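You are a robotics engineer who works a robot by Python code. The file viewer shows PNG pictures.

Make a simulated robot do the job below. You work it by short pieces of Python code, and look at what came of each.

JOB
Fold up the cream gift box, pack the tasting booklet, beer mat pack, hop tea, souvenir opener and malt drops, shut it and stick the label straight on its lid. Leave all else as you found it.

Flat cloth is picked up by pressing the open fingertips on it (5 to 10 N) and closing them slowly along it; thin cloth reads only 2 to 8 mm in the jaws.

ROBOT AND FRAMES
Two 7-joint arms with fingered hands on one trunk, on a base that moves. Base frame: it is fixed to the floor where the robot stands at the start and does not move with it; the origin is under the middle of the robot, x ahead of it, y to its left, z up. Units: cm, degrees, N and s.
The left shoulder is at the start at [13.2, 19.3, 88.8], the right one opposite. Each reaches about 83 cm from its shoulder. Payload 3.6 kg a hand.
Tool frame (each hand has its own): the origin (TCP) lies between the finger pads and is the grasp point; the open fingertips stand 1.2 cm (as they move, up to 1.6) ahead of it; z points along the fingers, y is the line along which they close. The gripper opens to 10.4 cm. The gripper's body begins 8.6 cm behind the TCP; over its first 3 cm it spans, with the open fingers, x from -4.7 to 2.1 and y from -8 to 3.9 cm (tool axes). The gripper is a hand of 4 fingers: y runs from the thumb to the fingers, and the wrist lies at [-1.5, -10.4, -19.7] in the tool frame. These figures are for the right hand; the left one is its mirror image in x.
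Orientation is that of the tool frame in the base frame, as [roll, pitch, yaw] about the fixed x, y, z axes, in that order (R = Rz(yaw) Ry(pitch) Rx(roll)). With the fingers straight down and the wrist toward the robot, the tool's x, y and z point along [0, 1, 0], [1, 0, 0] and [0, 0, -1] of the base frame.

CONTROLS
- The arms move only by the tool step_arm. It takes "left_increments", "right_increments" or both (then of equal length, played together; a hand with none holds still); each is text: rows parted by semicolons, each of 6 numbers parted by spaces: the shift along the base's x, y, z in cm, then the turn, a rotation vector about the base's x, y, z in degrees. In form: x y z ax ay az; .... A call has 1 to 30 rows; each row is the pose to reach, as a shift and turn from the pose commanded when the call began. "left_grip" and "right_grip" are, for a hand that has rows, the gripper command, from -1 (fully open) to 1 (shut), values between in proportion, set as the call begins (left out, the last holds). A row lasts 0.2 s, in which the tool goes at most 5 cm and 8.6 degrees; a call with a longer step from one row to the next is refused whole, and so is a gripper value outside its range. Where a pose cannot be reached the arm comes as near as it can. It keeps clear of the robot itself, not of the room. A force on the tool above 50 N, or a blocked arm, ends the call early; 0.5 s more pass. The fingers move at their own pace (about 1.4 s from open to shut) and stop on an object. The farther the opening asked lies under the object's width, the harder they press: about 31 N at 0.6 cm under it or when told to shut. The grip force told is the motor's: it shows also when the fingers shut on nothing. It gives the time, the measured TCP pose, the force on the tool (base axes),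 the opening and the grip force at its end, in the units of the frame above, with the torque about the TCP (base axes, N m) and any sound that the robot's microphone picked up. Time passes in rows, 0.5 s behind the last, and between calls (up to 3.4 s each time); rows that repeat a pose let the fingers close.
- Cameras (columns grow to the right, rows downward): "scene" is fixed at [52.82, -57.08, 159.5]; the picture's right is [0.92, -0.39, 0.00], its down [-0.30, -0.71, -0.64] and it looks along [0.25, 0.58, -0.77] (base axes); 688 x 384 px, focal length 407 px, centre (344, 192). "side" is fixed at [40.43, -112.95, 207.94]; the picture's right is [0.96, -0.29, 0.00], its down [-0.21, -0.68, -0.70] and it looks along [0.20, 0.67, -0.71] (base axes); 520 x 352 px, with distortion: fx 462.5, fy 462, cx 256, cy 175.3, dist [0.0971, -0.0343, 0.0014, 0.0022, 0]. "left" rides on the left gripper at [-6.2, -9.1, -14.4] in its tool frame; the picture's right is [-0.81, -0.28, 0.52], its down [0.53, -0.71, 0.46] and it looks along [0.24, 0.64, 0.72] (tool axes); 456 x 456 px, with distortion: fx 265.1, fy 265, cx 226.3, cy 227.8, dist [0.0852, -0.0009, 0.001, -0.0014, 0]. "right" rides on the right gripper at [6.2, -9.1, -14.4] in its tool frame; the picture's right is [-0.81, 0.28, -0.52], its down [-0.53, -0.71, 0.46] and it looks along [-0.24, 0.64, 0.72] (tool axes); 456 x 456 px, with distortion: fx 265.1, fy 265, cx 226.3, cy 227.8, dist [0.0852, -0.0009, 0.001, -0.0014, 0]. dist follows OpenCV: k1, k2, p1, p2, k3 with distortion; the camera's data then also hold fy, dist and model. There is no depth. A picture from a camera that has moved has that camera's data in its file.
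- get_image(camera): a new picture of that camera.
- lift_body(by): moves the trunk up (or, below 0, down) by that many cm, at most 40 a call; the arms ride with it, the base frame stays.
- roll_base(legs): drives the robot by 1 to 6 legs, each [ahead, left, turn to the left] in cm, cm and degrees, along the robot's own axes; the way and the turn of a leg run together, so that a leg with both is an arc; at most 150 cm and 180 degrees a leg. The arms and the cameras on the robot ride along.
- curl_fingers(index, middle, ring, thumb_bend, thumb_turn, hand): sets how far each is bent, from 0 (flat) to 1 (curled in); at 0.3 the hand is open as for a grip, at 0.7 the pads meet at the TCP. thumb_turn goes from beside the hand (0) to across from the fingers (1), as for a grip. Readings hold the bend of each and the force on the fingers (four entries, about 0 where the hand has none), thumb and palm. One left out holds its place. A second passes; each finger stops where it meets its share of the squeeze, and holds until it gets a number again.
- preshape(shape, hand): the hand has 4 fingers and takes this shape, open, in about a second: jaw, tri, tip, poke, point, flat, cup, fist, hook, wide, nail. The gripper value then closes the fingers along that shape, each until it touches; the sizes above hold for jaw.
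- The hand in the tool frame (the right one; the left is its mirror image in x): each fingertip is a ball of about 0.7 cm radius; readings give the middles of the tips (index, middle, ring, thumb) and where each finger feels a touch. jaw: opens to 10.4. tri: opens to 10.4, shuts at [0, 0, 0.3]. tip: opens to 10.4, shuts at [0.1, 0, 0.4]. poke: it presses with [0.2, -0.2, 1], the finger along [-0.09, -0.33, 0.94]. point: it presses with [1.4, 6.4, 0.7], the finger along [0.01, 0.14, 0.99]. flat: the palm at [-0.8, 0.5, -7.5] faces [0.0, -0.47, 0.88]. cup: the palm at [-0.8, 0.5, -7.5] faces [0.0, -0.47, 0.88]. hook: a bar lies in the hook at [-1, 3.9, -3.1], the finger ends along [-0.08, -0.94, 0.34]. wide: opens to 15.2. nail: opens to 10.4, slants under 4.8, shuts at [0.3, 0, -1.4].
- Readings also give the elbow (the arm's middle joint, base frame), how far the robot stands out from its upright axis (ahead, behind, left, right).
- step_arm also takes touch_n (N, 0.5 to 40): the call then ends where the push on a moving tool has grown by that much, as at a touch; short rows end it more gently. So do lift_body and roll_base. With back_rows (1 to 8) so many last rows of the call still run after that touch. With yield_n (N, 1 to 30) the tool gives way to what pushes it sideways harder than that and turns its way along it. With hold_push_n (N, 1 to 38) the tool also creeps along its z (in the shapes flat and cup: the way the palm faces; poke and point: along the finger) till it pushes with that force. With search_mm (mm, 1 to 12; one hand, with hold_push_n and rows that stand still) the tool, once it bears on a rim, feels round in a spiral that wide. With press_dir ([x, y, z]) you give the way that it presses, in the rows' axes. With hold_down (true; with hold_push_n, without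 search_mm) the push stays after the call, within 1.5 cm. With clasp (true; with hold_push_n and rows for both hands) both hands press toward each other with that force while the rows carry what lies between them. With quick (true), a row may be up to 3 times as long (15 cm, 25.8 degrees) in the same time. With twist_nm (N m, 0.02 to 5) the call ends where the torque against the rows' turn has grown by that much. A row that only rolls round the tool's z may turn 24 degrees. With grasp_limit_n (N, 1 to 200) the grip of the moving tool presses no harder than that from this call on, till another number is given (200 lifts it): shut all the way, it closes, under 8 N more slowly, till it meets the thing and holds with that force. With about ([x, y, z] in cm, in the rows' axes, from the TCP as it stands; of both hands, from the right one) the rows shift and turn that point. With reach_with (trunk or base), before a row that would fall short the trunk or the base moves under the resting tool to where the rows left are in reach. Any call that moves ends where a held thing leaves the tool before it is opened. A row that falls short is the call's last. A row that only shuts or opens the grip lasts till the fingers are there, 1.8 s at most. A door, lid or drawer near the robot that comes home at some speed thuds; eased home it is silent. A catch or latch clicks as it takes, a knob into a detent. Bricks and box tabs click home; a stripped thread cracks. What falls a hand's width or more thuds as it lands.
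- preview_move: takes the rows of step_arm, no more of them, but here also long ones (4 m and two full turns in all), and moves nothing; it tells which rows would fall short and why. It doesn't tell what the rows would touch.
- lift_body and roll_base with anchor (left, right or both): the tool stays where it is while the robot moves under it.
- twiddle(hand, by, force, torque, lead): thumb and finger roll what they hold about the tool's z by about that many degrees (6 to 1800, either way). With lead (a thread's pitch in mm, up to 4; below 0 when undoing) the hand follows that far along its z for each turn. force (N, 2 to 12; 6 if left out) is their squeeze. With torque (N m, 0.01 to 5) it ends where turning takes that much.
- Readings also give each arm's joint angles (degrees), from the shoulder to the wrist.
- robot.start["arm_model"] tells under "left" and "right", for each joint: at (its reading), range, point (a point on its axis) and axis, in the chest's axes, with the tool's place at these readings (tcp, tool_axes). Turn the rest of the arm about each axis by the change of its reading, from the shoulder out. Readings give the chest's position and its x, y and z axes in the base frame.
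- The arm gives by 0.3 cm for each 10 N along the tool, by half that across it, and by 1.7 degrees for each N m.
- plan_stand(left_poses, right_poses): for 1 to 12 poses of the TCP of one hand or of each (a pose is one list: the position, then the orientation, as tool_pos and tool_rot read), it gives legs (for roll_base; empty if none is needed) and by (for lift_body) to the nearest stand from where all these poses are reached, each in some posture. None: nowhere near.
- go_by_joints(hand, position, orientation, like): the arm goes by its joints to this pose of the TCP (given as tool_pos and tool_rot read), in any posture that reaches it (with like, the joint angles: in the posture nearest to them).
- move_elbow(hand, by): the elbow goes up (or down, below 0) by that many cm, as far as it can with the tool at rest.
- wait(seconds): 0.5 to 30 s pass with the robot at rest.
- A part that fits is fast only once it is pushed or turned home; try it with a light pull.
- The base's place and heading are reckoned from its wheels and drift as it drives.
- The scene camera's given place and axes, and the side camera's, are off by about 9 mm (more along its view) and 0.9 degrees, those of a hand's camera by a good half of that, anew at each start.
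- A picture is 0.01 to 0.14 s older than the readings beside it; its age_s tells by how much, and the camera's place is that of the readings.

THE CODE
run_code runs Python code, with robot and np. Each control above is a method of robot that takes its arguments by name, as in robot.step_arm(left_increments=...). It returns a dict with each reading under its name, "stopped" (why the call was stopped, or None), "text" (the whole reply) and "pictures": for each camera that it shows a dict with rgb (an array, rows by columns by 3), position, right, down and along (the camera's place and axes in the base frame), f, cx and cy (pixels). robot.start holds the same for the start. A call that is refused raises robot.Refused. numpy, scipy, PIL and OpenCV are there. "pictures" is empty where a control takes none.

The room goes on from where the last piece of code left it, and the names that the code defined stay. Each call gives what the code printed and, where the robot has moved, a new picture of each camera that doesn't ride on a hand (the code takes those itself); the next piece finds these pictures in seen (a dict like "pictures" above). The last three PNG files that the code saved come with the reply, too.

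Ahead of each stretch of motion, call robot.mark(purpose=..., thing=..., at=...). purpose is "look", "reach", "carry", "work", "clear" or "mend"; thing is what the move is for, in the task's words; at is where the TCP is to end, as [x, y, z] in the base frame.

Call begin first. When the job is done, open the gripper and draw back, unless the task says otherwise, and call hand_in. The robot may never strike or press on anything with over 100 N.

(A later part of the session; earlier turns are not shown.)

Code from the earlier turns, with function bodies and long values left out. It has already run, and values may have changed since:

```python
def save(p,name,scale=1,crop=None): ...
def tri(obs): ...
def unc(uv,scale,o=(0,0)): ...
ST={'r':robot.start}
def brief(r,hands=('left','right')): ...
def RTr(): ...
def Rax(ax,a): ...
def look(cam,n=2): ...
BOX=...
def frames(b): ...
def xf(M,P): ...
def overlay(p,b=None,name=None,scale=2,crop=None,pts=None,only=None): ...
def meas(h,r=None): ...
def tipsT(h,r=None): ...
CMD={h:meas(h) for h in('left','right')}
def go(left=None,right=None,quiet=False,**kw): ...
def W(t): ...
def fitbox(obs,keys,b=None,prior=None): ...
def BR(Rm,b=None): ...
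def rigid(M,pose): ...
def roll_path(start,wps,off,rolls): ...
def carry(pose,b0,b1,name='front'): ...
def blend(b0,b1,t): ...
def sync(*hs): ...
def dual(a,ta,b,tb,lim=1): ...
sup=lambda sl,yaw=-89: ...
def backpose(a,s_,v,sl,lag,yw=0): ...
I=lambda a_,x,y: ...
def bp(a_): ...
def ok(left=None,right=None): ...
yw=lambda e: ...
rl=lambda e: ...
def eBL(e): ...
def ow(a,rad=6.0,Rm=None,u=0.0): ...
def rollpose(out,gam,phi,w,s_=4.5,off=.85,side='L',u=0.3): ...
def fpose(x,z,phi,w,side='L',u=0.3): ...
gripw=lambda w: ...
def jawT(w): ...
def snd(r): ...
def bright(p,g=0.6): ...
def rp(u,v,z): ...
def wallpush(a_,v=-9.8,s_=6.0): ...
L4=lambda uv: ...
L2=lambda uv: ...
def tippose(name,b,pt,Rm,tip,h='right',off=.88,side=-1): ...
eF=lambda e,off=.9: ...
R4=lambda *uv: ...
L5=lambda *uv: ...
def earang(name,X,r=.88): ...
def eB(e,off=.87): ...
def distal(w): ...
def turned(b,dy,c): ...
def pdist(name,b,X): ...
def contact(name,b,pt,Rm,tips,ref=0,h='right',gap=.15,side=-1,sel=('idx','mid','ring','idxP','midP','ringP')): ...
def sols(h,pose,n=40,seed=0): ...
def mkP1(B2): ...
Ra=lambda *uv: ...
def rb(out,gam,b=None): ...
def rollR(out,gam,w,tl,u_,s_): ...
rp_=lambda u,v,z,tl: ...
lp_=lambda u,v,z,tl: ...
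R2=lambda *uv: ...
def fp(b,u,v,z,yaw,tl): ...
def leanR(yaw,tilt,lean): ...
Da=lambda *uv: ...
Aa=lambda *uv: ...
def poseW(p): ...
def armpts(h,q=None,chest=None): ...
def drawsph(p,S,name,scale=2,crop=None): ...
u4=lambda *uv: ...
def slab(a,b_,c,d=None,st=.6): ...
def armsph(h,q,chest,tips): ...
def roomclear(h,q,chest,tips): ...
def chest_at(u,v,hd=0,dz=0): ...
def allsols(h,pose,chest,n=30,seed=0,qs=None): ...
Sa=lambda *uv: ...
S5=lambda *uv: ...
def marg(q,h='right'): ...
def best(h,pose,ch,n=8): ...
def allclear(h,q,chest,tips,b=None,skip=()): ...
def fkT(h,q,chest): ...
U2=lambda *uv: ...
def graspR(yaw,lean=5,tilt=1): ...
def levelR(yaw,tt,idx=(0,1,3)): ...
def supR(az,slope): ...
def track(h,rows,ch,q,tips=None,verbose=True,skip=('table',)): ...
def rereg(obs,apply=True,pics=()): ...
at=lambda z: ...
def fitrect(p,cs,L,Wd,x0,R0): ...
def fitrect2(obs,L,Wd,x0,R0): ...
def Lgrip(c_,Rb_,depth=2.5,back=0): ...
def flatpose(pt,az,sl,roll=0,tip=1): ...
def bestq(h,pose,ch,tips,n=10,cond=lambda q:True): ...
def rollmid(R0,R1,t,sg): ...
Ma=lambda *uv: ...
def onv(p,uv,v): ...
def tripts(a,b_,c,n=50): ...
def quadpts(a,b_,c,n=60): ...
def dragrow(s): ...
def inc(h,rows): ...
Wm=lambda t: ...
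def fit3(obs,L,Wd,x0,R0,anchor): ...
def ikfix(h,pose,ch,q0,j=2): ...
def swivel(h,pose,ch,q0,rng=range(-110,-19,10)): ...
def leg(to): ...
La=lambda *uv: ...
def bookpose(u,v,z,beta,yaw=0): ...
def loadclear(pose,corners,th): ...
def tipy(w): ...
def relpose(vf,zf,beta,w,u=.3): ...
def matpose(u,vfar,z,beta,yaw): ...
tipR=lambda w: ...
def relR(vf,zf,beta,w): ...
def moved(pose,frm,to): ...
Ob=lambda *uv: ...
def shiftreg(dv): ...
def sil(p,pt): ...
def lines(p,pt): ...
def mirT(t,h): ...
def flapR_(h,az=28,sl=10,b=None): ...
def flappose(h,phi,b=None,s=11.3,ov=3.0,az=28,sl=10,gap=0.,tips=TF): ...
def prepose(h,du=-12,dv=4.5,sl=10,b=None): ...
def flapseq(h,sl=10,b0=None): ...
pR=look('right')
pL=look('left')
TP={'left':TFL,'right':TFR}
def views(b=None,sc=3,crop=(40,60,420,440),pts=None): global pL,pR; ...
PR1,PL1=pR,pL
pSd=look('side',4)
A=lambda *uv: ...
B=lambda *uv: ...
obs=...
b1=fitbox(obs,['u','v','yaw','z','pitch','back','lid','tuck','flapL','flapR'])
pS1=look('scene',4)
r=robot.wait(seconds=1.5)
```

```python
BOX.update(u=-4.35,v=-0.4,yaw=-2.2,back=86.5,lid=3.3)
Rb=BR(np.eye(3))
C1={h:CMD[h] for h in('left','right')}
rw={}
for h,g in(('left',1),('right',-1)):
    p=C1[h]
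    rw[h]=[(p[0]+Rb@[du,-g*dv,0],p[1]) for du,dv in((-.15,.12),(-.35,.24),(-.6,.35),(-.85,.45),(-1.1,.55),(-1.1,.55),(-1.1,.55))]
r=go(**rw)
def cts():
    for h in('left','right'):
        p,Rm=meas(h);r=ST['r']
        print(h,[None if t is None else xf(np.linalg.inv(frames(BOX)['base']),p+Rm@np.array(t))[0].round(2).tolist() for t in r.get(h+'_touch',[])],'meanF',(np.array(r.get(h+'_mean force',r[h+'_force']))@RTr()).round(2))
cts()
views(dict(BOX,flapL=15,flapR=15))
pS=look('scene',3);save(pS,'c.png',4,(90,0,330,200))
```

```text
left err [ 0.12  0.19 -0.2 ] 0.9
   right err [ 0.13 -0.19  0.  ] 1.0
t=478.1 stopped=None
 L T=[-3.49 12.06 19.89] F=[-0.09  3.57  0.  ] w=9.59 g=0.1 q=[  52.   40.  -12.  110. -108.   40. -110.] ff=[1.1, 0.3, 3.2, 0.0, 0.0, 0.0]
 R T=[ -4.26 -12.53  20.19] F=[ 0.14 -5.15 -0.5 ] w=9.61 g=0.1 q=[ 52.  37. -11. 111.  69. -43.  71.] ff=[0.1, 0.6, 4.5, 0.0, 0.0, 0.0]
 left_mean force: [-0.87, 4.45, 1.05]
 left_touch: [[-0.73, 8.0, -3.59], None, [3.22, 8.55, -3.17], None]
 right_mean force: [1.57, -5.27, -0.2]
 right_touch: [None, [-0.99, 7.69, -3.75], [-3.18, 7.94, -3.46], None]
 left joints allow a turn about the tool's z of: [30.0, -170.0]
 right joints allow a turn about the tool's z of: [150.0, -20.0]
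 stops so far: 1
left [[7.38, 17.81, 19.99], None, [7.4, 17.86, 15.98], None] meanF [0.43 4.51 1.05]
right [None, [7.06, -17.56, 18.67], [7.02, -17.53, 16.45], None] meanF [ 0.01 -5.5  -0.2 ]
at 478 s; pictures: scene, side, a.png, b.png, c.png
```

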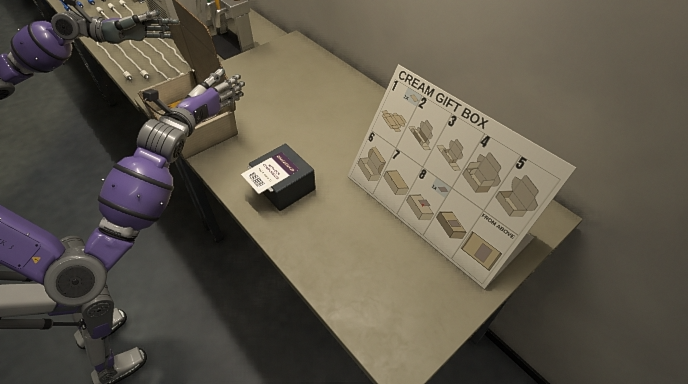

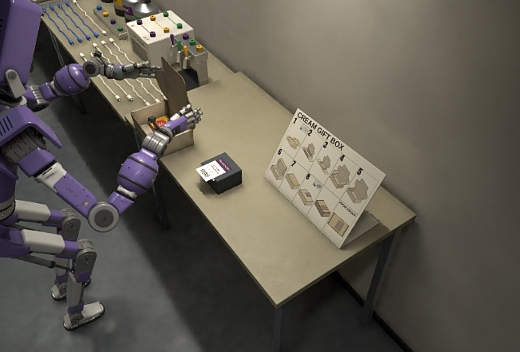

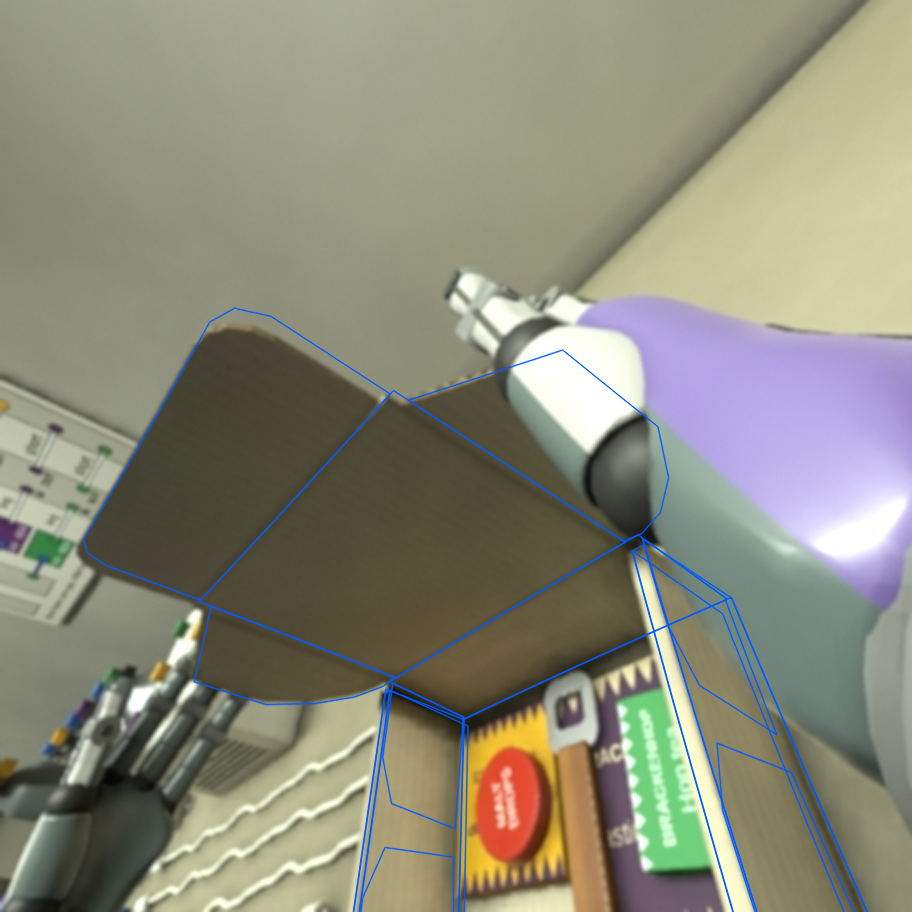

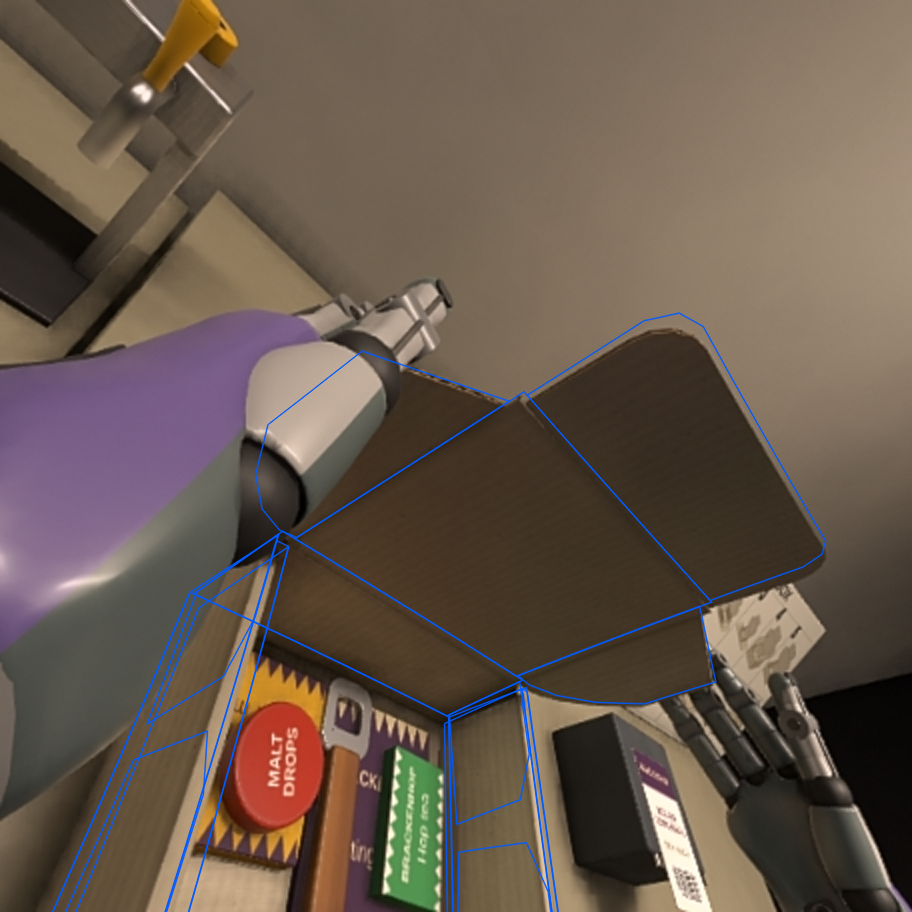

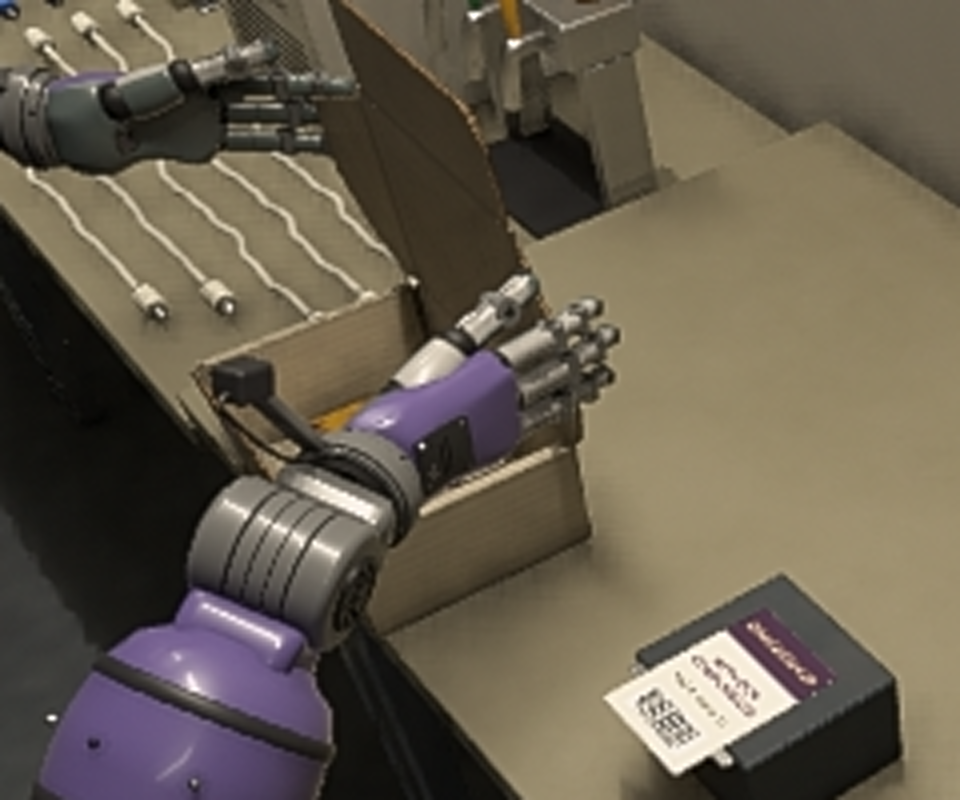

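```python
C2={h:CMD[h] for h in('left','right')}
sn=lambda a:np.sin(np.radians(a));cs=lambda a:np.cos(np.radians(a))
rw={}
for h,g in(('left',1),('right',-1)):
    p=C2[h];rows=[]
    for f in np.linspace(0,1,9)[1:]:
        ph=12+43*f
        rows.append((p[0]+Rb@[-6.95*(sn(ph)-sn(12))+.45*min(1,2*f),-g*(6.95*(cs(12)-cs(ph))-.1*f),0],p[1]))
    rw[h]=rows+rows[-1:]*2
r=go(**rw);cts()
views(dict(BOX,flapL=55,flapR=55))
pS=look('scene',3);save(pS,'c.png',4,(90,0,330,200))
```

```text
left err [-0.08  0.04 -0.07] 0.3
   right err [ 0.11 -0.08  0.02] 0.6
t=480.6 stopped=None
 L T=[-7.6   9.35 20.02] F=[ 0.61  1.7  -1.3 ] w=9.59 g=0.0 q=[  47.   38.  -12.  120. -118.   41. -100.] ff=[0.0, 0.0, 1.0, 0.0, 0.1, 0.1]
 R T=[-7.97 -9.58 20.21] F=[ 0.37 -2.61  0.7 ] w=9.61 g=0.0 q=[ 47.  36. -10. 121.  61. -44.  79.] ff=[0.0, 0.1, 1.7, 0.1, 0.0, 0.1]
 left_mean force: [-0.33, 1.8, 0.43]
 left_touch: [None, None, [3.2, 8.04, -3.25], None]
 right_mean force: [0.65, -2.03, 0.31]
 right_touch: [None, None, [-3.23, 7.47, -3.33], None]
 left joints allow a turn about the tool's z of: [20.0, -360.0]
 right joints allow a turn about the tool's z of: [130.0, -20.0]
 stops so far: 1
left [None, None, [2.95, 14.86, 16.17], None] meanF [0.2  1.82 0.43]
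right [None, None, [2.8, -14.44, 16.43], None] meanF [ 0.05 -2.13  0.31]
at 481 s; pictures: scene, side, a.png, b.png, c.png
```

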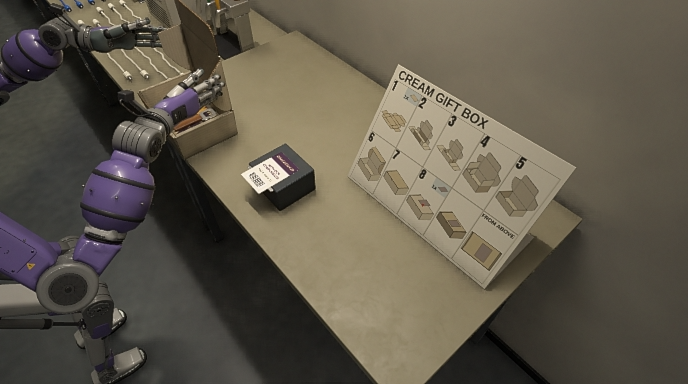

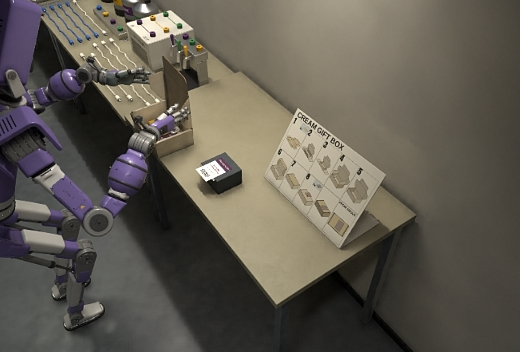

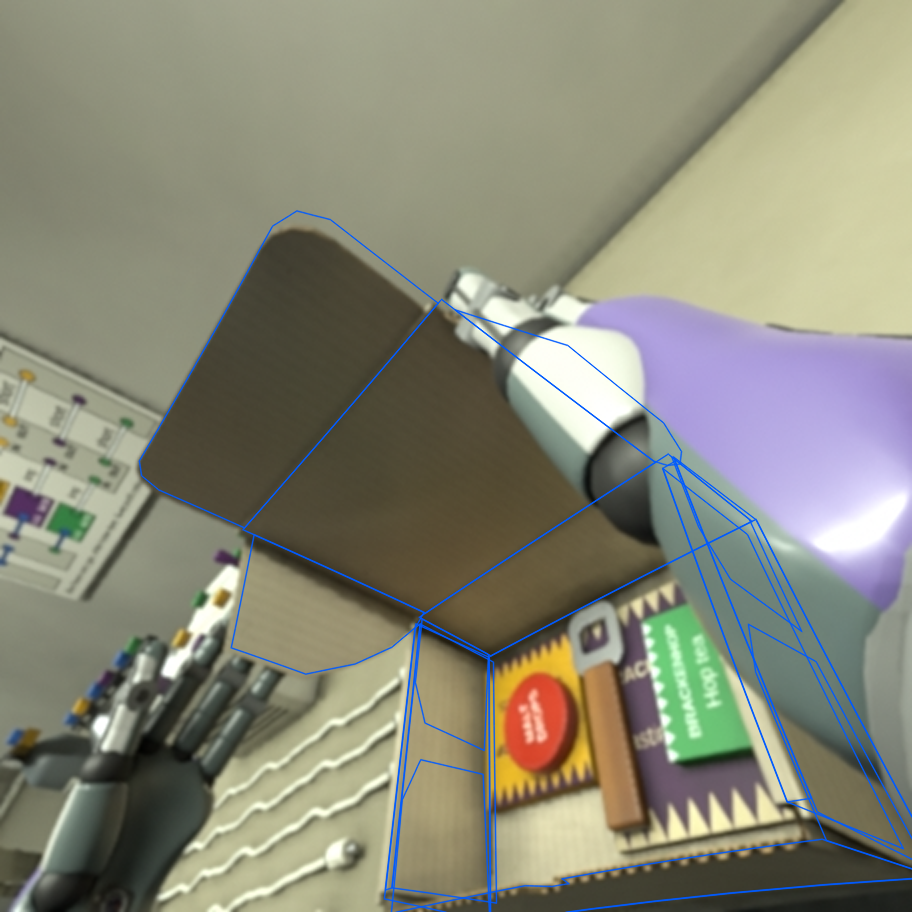

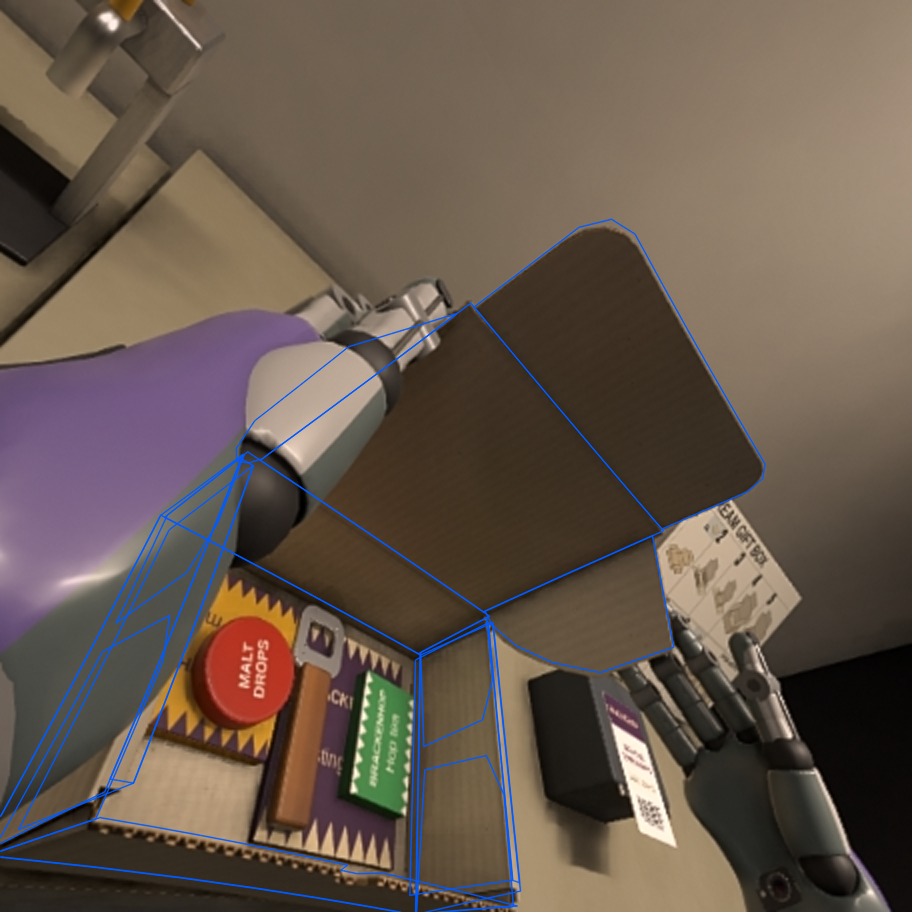

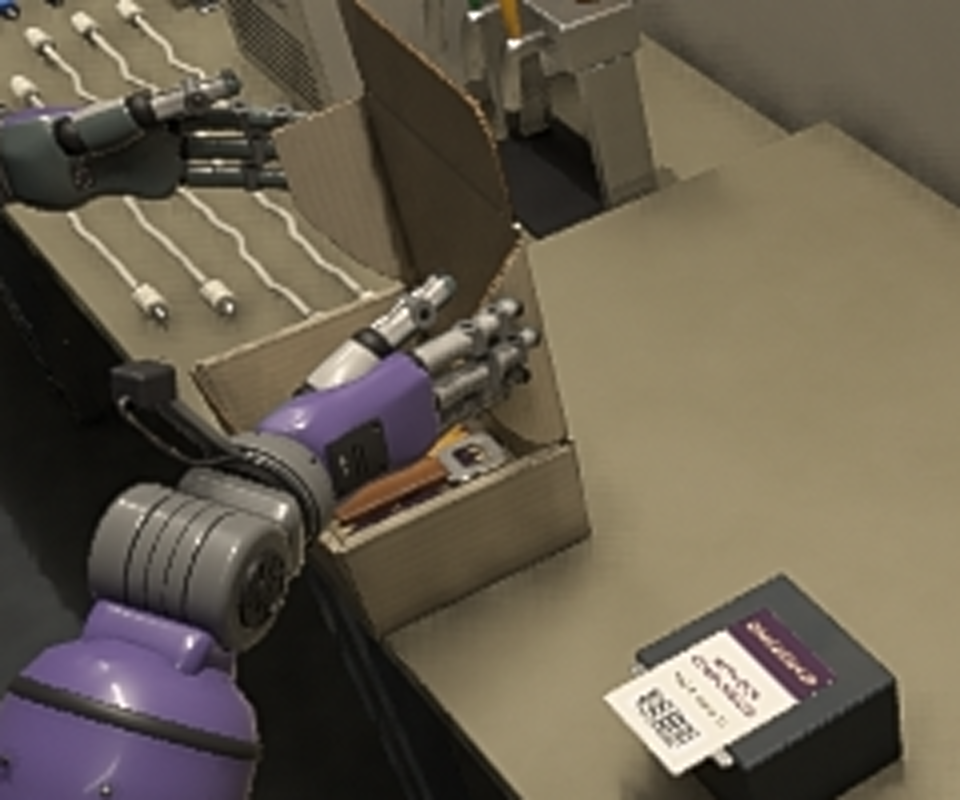

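```python
BOX.update(v=-0.25,u=-4.5,flapL=55,flapR=55,lid=3.0)
def flaploc(h,b=None):
    g=1 if h=='left' else -1
    L=xf(np.linalg.inv(frames(b or BOX)['flapL' if g>0 else 'flapR']),tipsT(h));return np.c_[L[:,0]-15.8,g*L[:,1]-10.95,L[:,2]]
for h in('left','right'):print(h,flaploc(h).round(2))
def tipon(h,b,s,d,Rm,off=.82):
    g=1 if h=='left' else -1
    X=xf(frames(b)['flapL' if g>0 else 'flapR'],[15.8+s,g*(10.95+d),-off])[0];return X-Rm@mirT(TP[h][1],h),Rm
rw={};SD={}
for h,g in(('left',1),('right',-1)):
    p=CMD[h];rows=[]
    for ph in (60,66):
        rows.append((p[0]+Rb@[-6.95*(sn(ph)-sn(55)),-g*6.95*(cs(55)-cs(ph)),0],p[1]))
    L=xf(np.linalg.inv(frames(dict(BOX,flapL=66,flapR=66))['flapL' if g>0 else 'flapR']),rows[-1][0]+p[1]@mirT(TP[h][1],h))[0]
    SD[h]=(L[0]-15.8,g*L[1]-10.95);print(h,SD[h],L[2])
    for ph in (72,78,84,89,92):
        rows.append(tipon(h,dict(BOX,flapL=ph,flapR=ph),*SD[h],p[1]))
    rw[h]=rows+rows[-1:]*2
    print([x[0].round(2).tolist() for x in rows])
```

```text
left [[12.56  4.53 -0.82]
 [10.    3.72 -0.9 ]
 [ 8.08  5.09 -0.7 ]
 [16.04  8.14  0.69]]
right [[12.64  3.99 -0.74]
 [10.23  3.31 -1.1 ]
 [ 8.28  4.49 -0.82]
 [16.2   7.72  0.53]]
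left (np.float64(10.1912552439758), np.float64(3.5695381293759816)) -0.3496127177217758
[[-7.86, 8.81, 20.09], [-8.21, 8.18, 20.09], [-8.23, 8.29, 20.09], [-8.42, 7.96, 20.09], [-8.58, 7.61, 20.09], [-8.68, 7.31, 20.09], [-8.73, 7.12, 20.09]]
right (np.float64(10.19384418133787), np.float64(3.180723303396631)) -0.20569359573901203
[[-8.39, -8.97, 20.19], [-8.7, -8.31, 20.19], [-8.66, -8.59, 20.19], [-8.81, -8.29, 20.19], [-8.94, -7.97, 20.19], [-9.02, -7.69, 20.19], [-9.05, -7.52, 20.19]]
at 481 s; pictures: none, as the robot has not moved
```

```python
rw={}
for h,g in(('left',1),('right',-1)):
    p=CMD[h];L=flaploc(h)[1];SD[h]=(L[0],L[1])
    rows=[tipon(h,dict(BOX,flapL=ph,flapR=ph),*SD[h],p[1],off=.92) for ph in (61,67,73,79,85,89,92)]
    rw[h]=rows+rows[-1:]*2
    print(p[0].round(2),[x[0].round(2).tolist() for x in rows])
r=go(**rw);cts()
BOX.update(flapL=92,flapR=92)
views()
pS=look('scene',3);save(pS,'c.png',4,(90,0,330,200))
for h in('left','right'):print(h,flaploc(h).round(2))
```

```text
[-7.51  9.31 20.09] [[-7.87, 9.0, 19.89], [-8.14, 8.7, 19.9], [-8.37, 8.38, 19.9], [-8.58, 8.03, 19.9], [-8.74, 7.67, 19.9], [-8.83, 7.41, 19.9], [-8.88, 7.22, 19.9]]
[-8.08 -9.49 20.19] [[-8.36, -9.25, 20.22], [-8.59, -8.97, 20.22], [-8.78, -8.67, 20.23], [-8.95, -8.35, 20.23], [-9.08, -8.02, 20.23], [-9.15, -7.79, 20.23], [-9.19, -7.61, 20.23]]
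   left err [ 0.06  0.09 -0.13] 0.6
   right err [ 0.15 -0.18  0.08] 0.6
t=483.2 stopped=None
 L T=[-8.83  7.31 19.77] F=[-0.13  3.06  0.7 ] w=0.0 g=0.1 q=[  45.   36.  -12.  124. -124.   42.  -96.] ff=[1.7, 0.9, 0.0, 0.0, 0.0, 0.0]
 R T=[-9.04 -7.79 20.31] F=[ 0.55 -3.08  0.  ] w=0.01 g=0.1 q=[ 46.  33. -11. 124.  55. -46.  83.] ff=[2.9, 0.1, 0.0, 0.0, 0.1, 0.1]
 left_mean force: [-0.46, 2.84, 0.85]
 left_touch: [[-1.17, 9.42, -1.73], [1.01, 10.48, -1.41], None, None]
 right_mean force: [1.01, -3.0, 0.1]
 right_touch: [[1.25, 9.22, -1.76], None, None, None]
 left joints allow a turn about the tool's z of: [20.0, -360.0]
 right joints allow a turn about the tool's z of: [120.0, -20.0]
 stops so far: 1
left [[4.26, 11.17, 19.89], [5.02, 11.28, 17.56], None, None] meanF [0.37 2.85 0.85]
right [[4.51, -11.31, 20.48], None, None, None] meanF [ 0.12 -3.16  0.1 ]
left [[12.11  4.36 -1.12]
 [ 9.78  3.63 -1.08]
 [ 7.83  4.89 -1.51]
 [15.79  8.16 -2.33]]
right [[12.71  4.09 -0.97]
 [10.25  3.16 -0.95]
 [ 8.36  4.35 -1.77]
 [16.25  7.68 -2.54]]
at 483 s; pictures: scene, side, a.png, b.png, c.png
```

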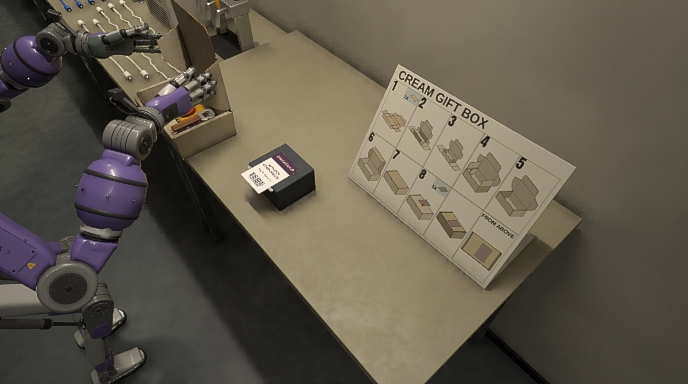

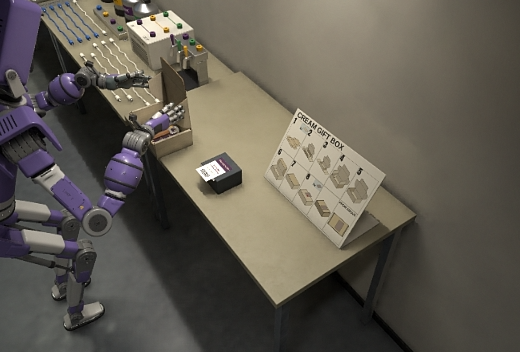

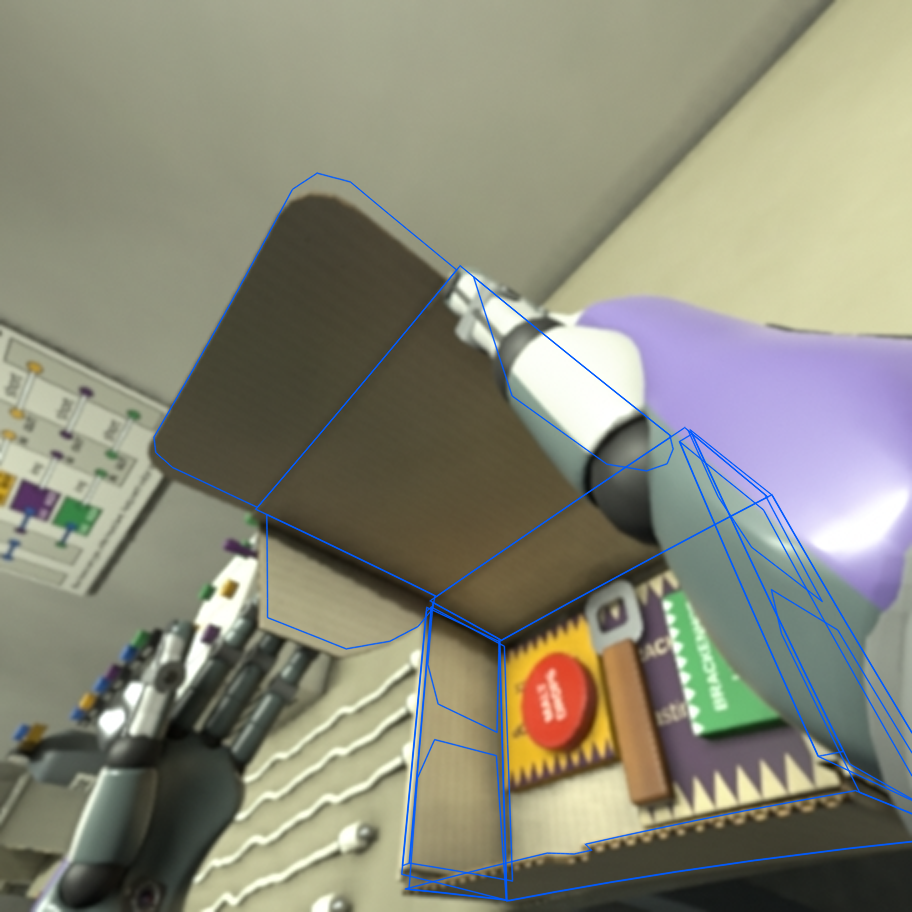

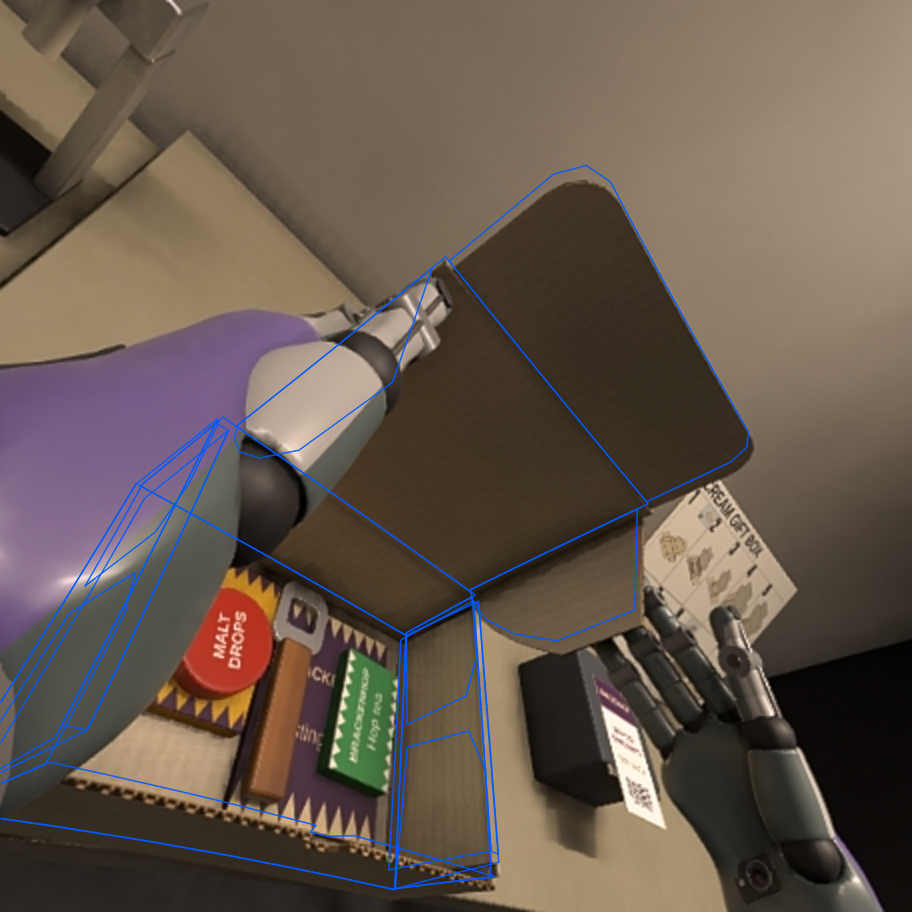

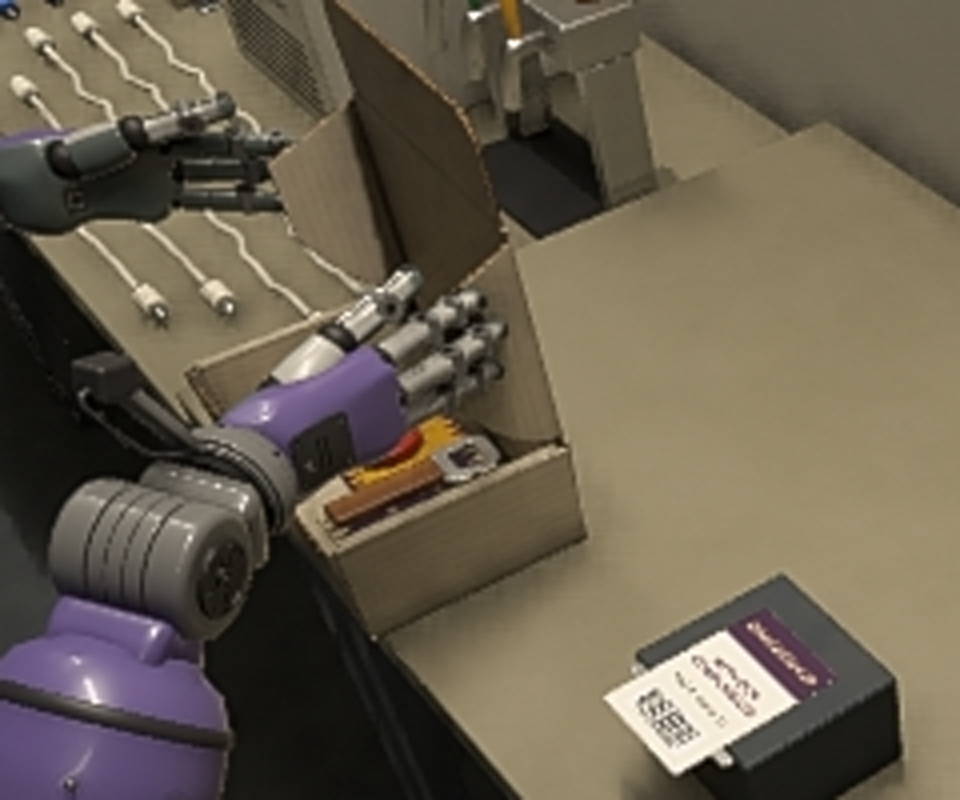

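```python
PR2,PL2=pR,pL
save(PR2,'a.png',4,(65,85,456,456))
save(PL2,'b.png',4,(0,85,391,456))
```

```text
at 483 s; pictures: a.png, b.png
```

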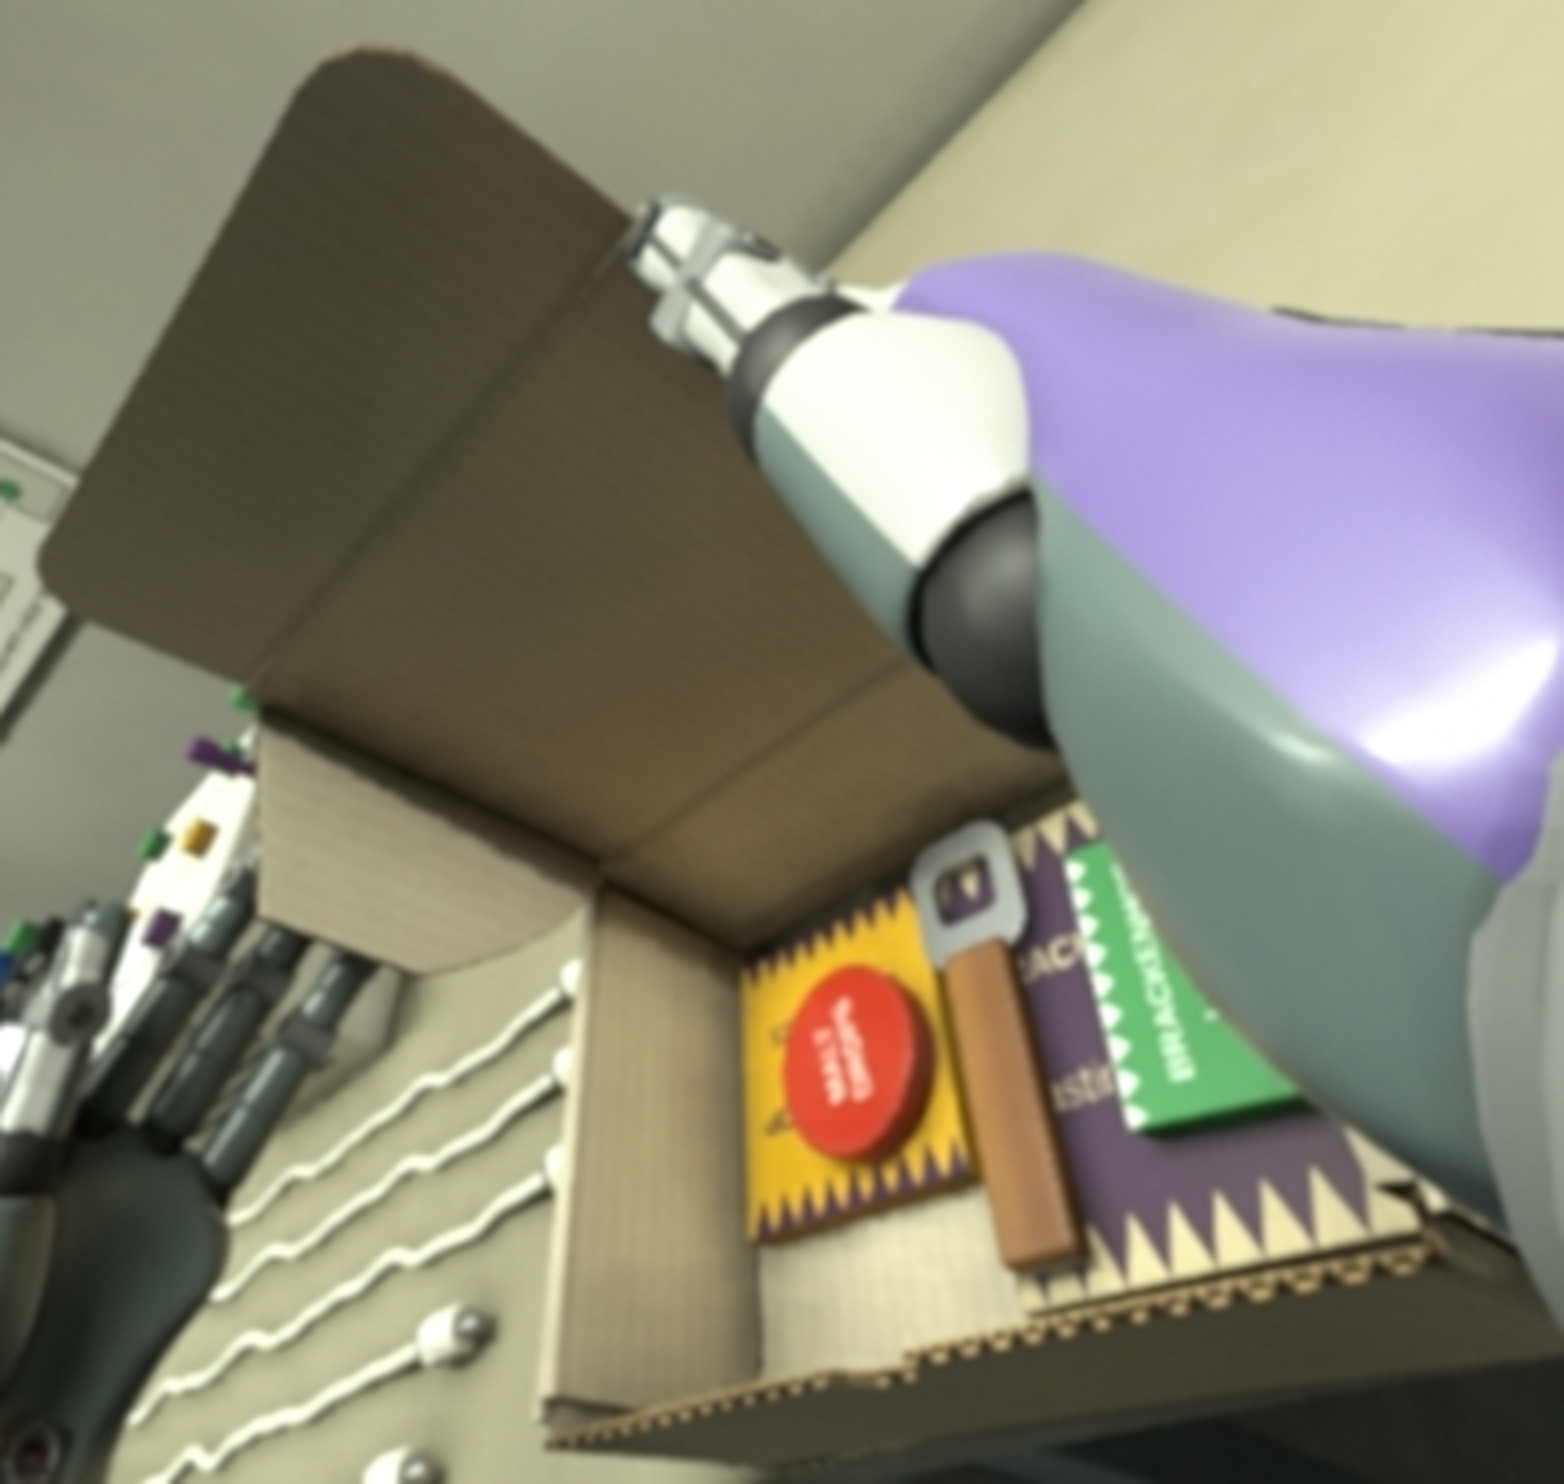

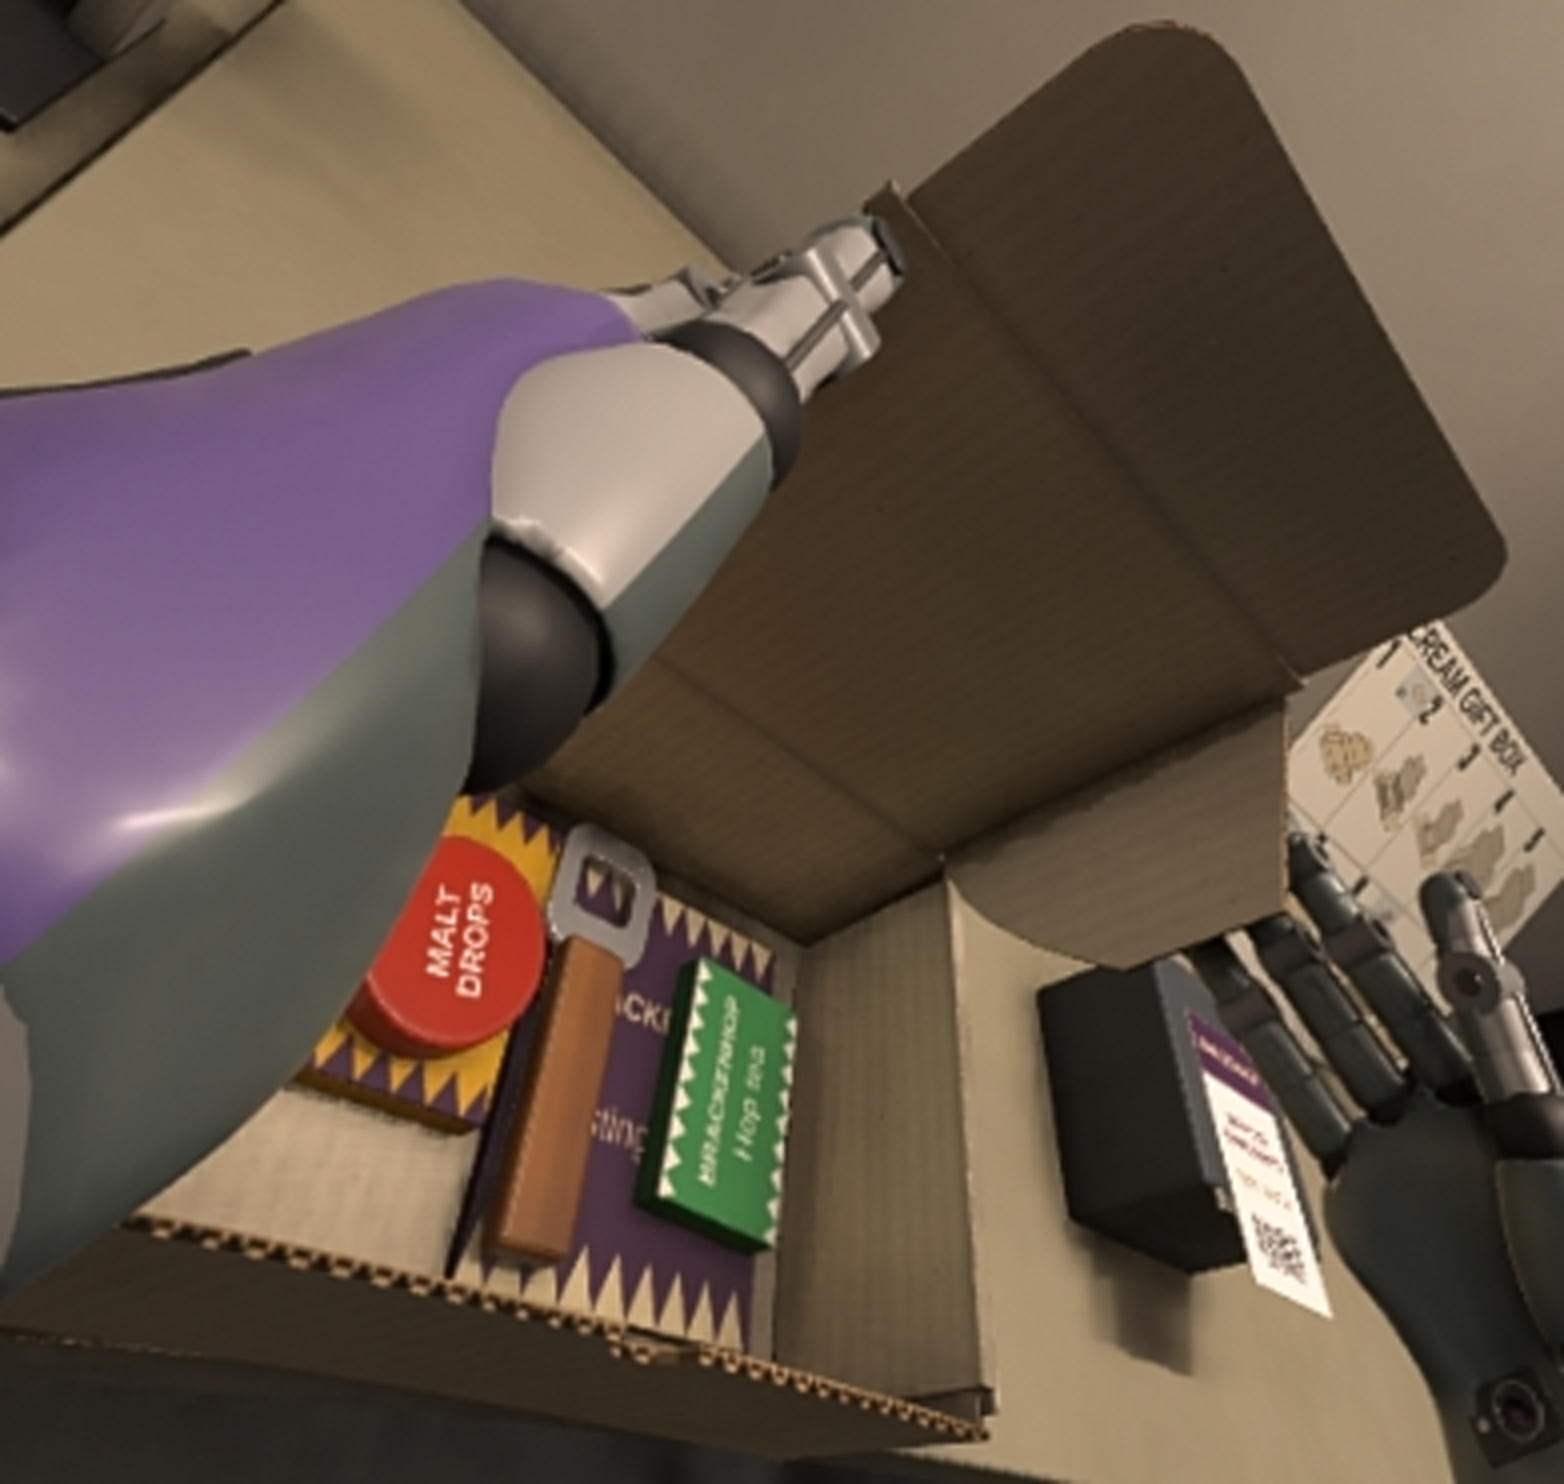

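```python
A=lambda *uv:np.array(unc(uv,4,(65,85)));B=lambda *uv:np.array(unc(uv,4,(0,85)))
obs=[(PR2,'lid',(31.2,10.95),A(250,690)),(PR2,'lid',(15.8,10.95),A(602,868)),(PR2,'base',(8.0,11.2),A(742,955)),(PR2,'flapL',(28.05,17.9),A(262,917)),(PR2,'flapL',(22.6,17.9),A(425,975)),(PR2,'tuck',((38.5,-8.9),(38.5,8.9)),A(170,320)),(PR2,'tuck',((31.2,-10.7),(36.8,-10.7)),A(470,90)),(PR2,'tuck',((31.2,10.7),(36.8,10.7)),A(100,622)),
(PR2,'front',(-15.75,11.8),A(547,1445)),(PR2,'front',(-15.75,-11.8),A(1440,1248)),(PR2,'front',(-15.75,-1.1),A(908,1358)),(PR2,'s1L',(-7.75,20.2),A(548,1400)),
(PL2,'lid',(31.2,-10.95),B(1300,685)),(PL2,'lid',(31.2,10.95),B(892,185)),(PL2,'lid',(15.8,-10.95),B(925,850)),(PL2,'base',(8.0,-11.2),B(805,947)),(PL2,'flapR',(28.05,-17.9),B(1286,910)),(PL2,'flapR',(22.6,-17.9),B(1125,968)),(PL2,'tuck',((38.5,-8.9),(38.5,8.9)),B(1375,305)),(PL2,'tuck',((31.2,10.7),(36.8,10.7)),B(1100,48)),(PL2,'tuck',((31.2,-10.7),(36.8,-10.7)),B(1450,612)),
(PL2,'front',(-15.75,-11.8),B(988,1435)),(PL2,'front',(-15.75,1.1),B(620,1333)),(PL2,'s1R',(-7.75,-20.2),B(988,1388))]
b2=fitbox(obs,['u','v','yaw','z','front','back','lid','tuck','flapL','flapR'])
b2=fitbox(obs,['u','v','yaw','z','pitch','front','back','lid','tuck','flapL','flapR'])
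```

```text
{'u': -4.9, 'v': -0.1, 'yaw': -2.5, 'z': -0.0, 'front': 87.8, 'back': 87.2, 'lid': 2.6, 'tuck': 2.8, 'flapL': 89.9, 'flapR': 85.7} res [-1.2  0.4  2.3 -1.   2.5 -2.   0.8  0.1 -0.1  0.7  0.4  3.3 -1.1 -0.1 -0.5  2.1  3.3 -0.5  0.4 -0.1  1.9  0.3 -0.9 -0.7 -0.9  3.   0.8 -2.3 -2.7 -0.4 -0.3
  0.4  0.2  0.  -4.   0.5 -0.2 -2.9  1.1 -3.7 -0.4 -0. ]
{'u': -5.0, 'v': -0.1, 'yaw': -2.5, 'z': -0.0, 'pitch': 0.2, 'front': 87.7, 'back': 87.3, 'lid': 2.6, 'tuck': 3.1, 'flapL': 89.8, 'flapR': 85.6} res [-1.   0.4  2.4 -1.   2.6 -1.9  0.8  0.1 -0.1  0.7  0.2  3.4 -1.1 -0.3 -0.4  2.   3.2 -0.7  0.4 -0.2  1.7  0.2 -0.9 -0.8 -0.8  2.9  0.9 -2.3 -2.6 -0.4 -0.3
  0.4  0.3 -0.2 -3.9  0.6  0.  -2.9  1.4 -3.7 -0.2 -0.1]
at 483 s; pictures: none, as the robot has not moved
```

```python
BOX.update(u=-4.92,v=-0.15,yaw=-2.4,front=87.5,back=87.3,lid=2.6,flapL=88,flapR=88,tuck=2)
Rb=BR(np.eye(3))
C3={h:CMD[h] for h in('left','right')}
HG=lambda b=None:xf(frames(b or BOX)['back'],[15.8,0,0])[0]
def arcpose(h,da,dv,shr,C,ref=0,tilt=0):
    g=1 if h=='left' else -1
    p,Rm=C[h];t=mirT(TP[h][ref],h);X=p+Rm@t;ax=Rb@[0,-1,0];H=HG()
    d=X-H;dax=ax*(d@ax);rad=d-dax;rad=rad*(1-shr/np.linalg.norm(rad))
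    X2=H+dax+Rax(ax,da)@rad+Rb@[0,-g*dv,0];R2=Rax(ax,tilt)@Rm
    return X2-R2@t,R2
rw={}
for h in('left','right'):
    dvm=.36 if h=='left' else .44
    rows=[arcpose(h,da,dv*dvm,sh,C3) for da,dv,sh in((.5,.55,.03),(2,.9,.08),(5,1,.12),(9,1,.16),(13,1,.19),(17,1,.22),(21,1,.25),(24,1,.25))]
    rw[h]=rows+rows[-1:]*2
r=go(**rw);cts()
views(dict(BOX,lid=26.6,flapL=93,flapR=93))
pS=look('scene',3);save(pS,'c.png',4,(90,0,330,200))
```

```text
left err [-0.04  0.09 -0.07] 0.6
   right err [-0.04 -0.03  0.01] 0.6
t=485.8 stopped=None
 L T=[-13.49   7.14  17.04] F=[-0.62  2.48  0.8 ] w=0.0 g=0.2 q=[  33.   37.  -10.  131. -128.   38.  -96.] ff=[0.0, 2.0, 0.0, 0.1, 0.0, 0.0]
 R T=[-13.91  -7.    17.56] F=[ 1.38 -2.39  1.1 ] w=9.63 g=0.0 q=[ 34.  34.  -9. 132.  52. -42.  83.] ff=[0.9, 1.7, 0.0, 0.0, 0.0, 0.1]
 left_mean force: [-0.66, 2.04, 0.87]
 left_touch: [None, [1.08, 10.46, -1.31], None, None]
 right_mean force: [1.37, -1.91, 1.57]
 right_touch: [[1.19, 9.5, -1.82], [-1.01, 10.45, -1.33], None, None]
 left joints allow a turn about the tool's z of: [150.0, -360.0]
 right joints allow a turn about the tool's z of: [160.0, -30.0]
 stops so far: 1
left [None, [0.75, 10.75, 14.75], None, None] meanF [-0.05  2.14  0.87]
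right [[0.33, -10.91, 17.72], [1.01, -10.83, 15.37], None, None] meanF [ 0.77 -2.22  1.57]
at 486 s; pictures: scene, side, a.png, b.png, c.png
```

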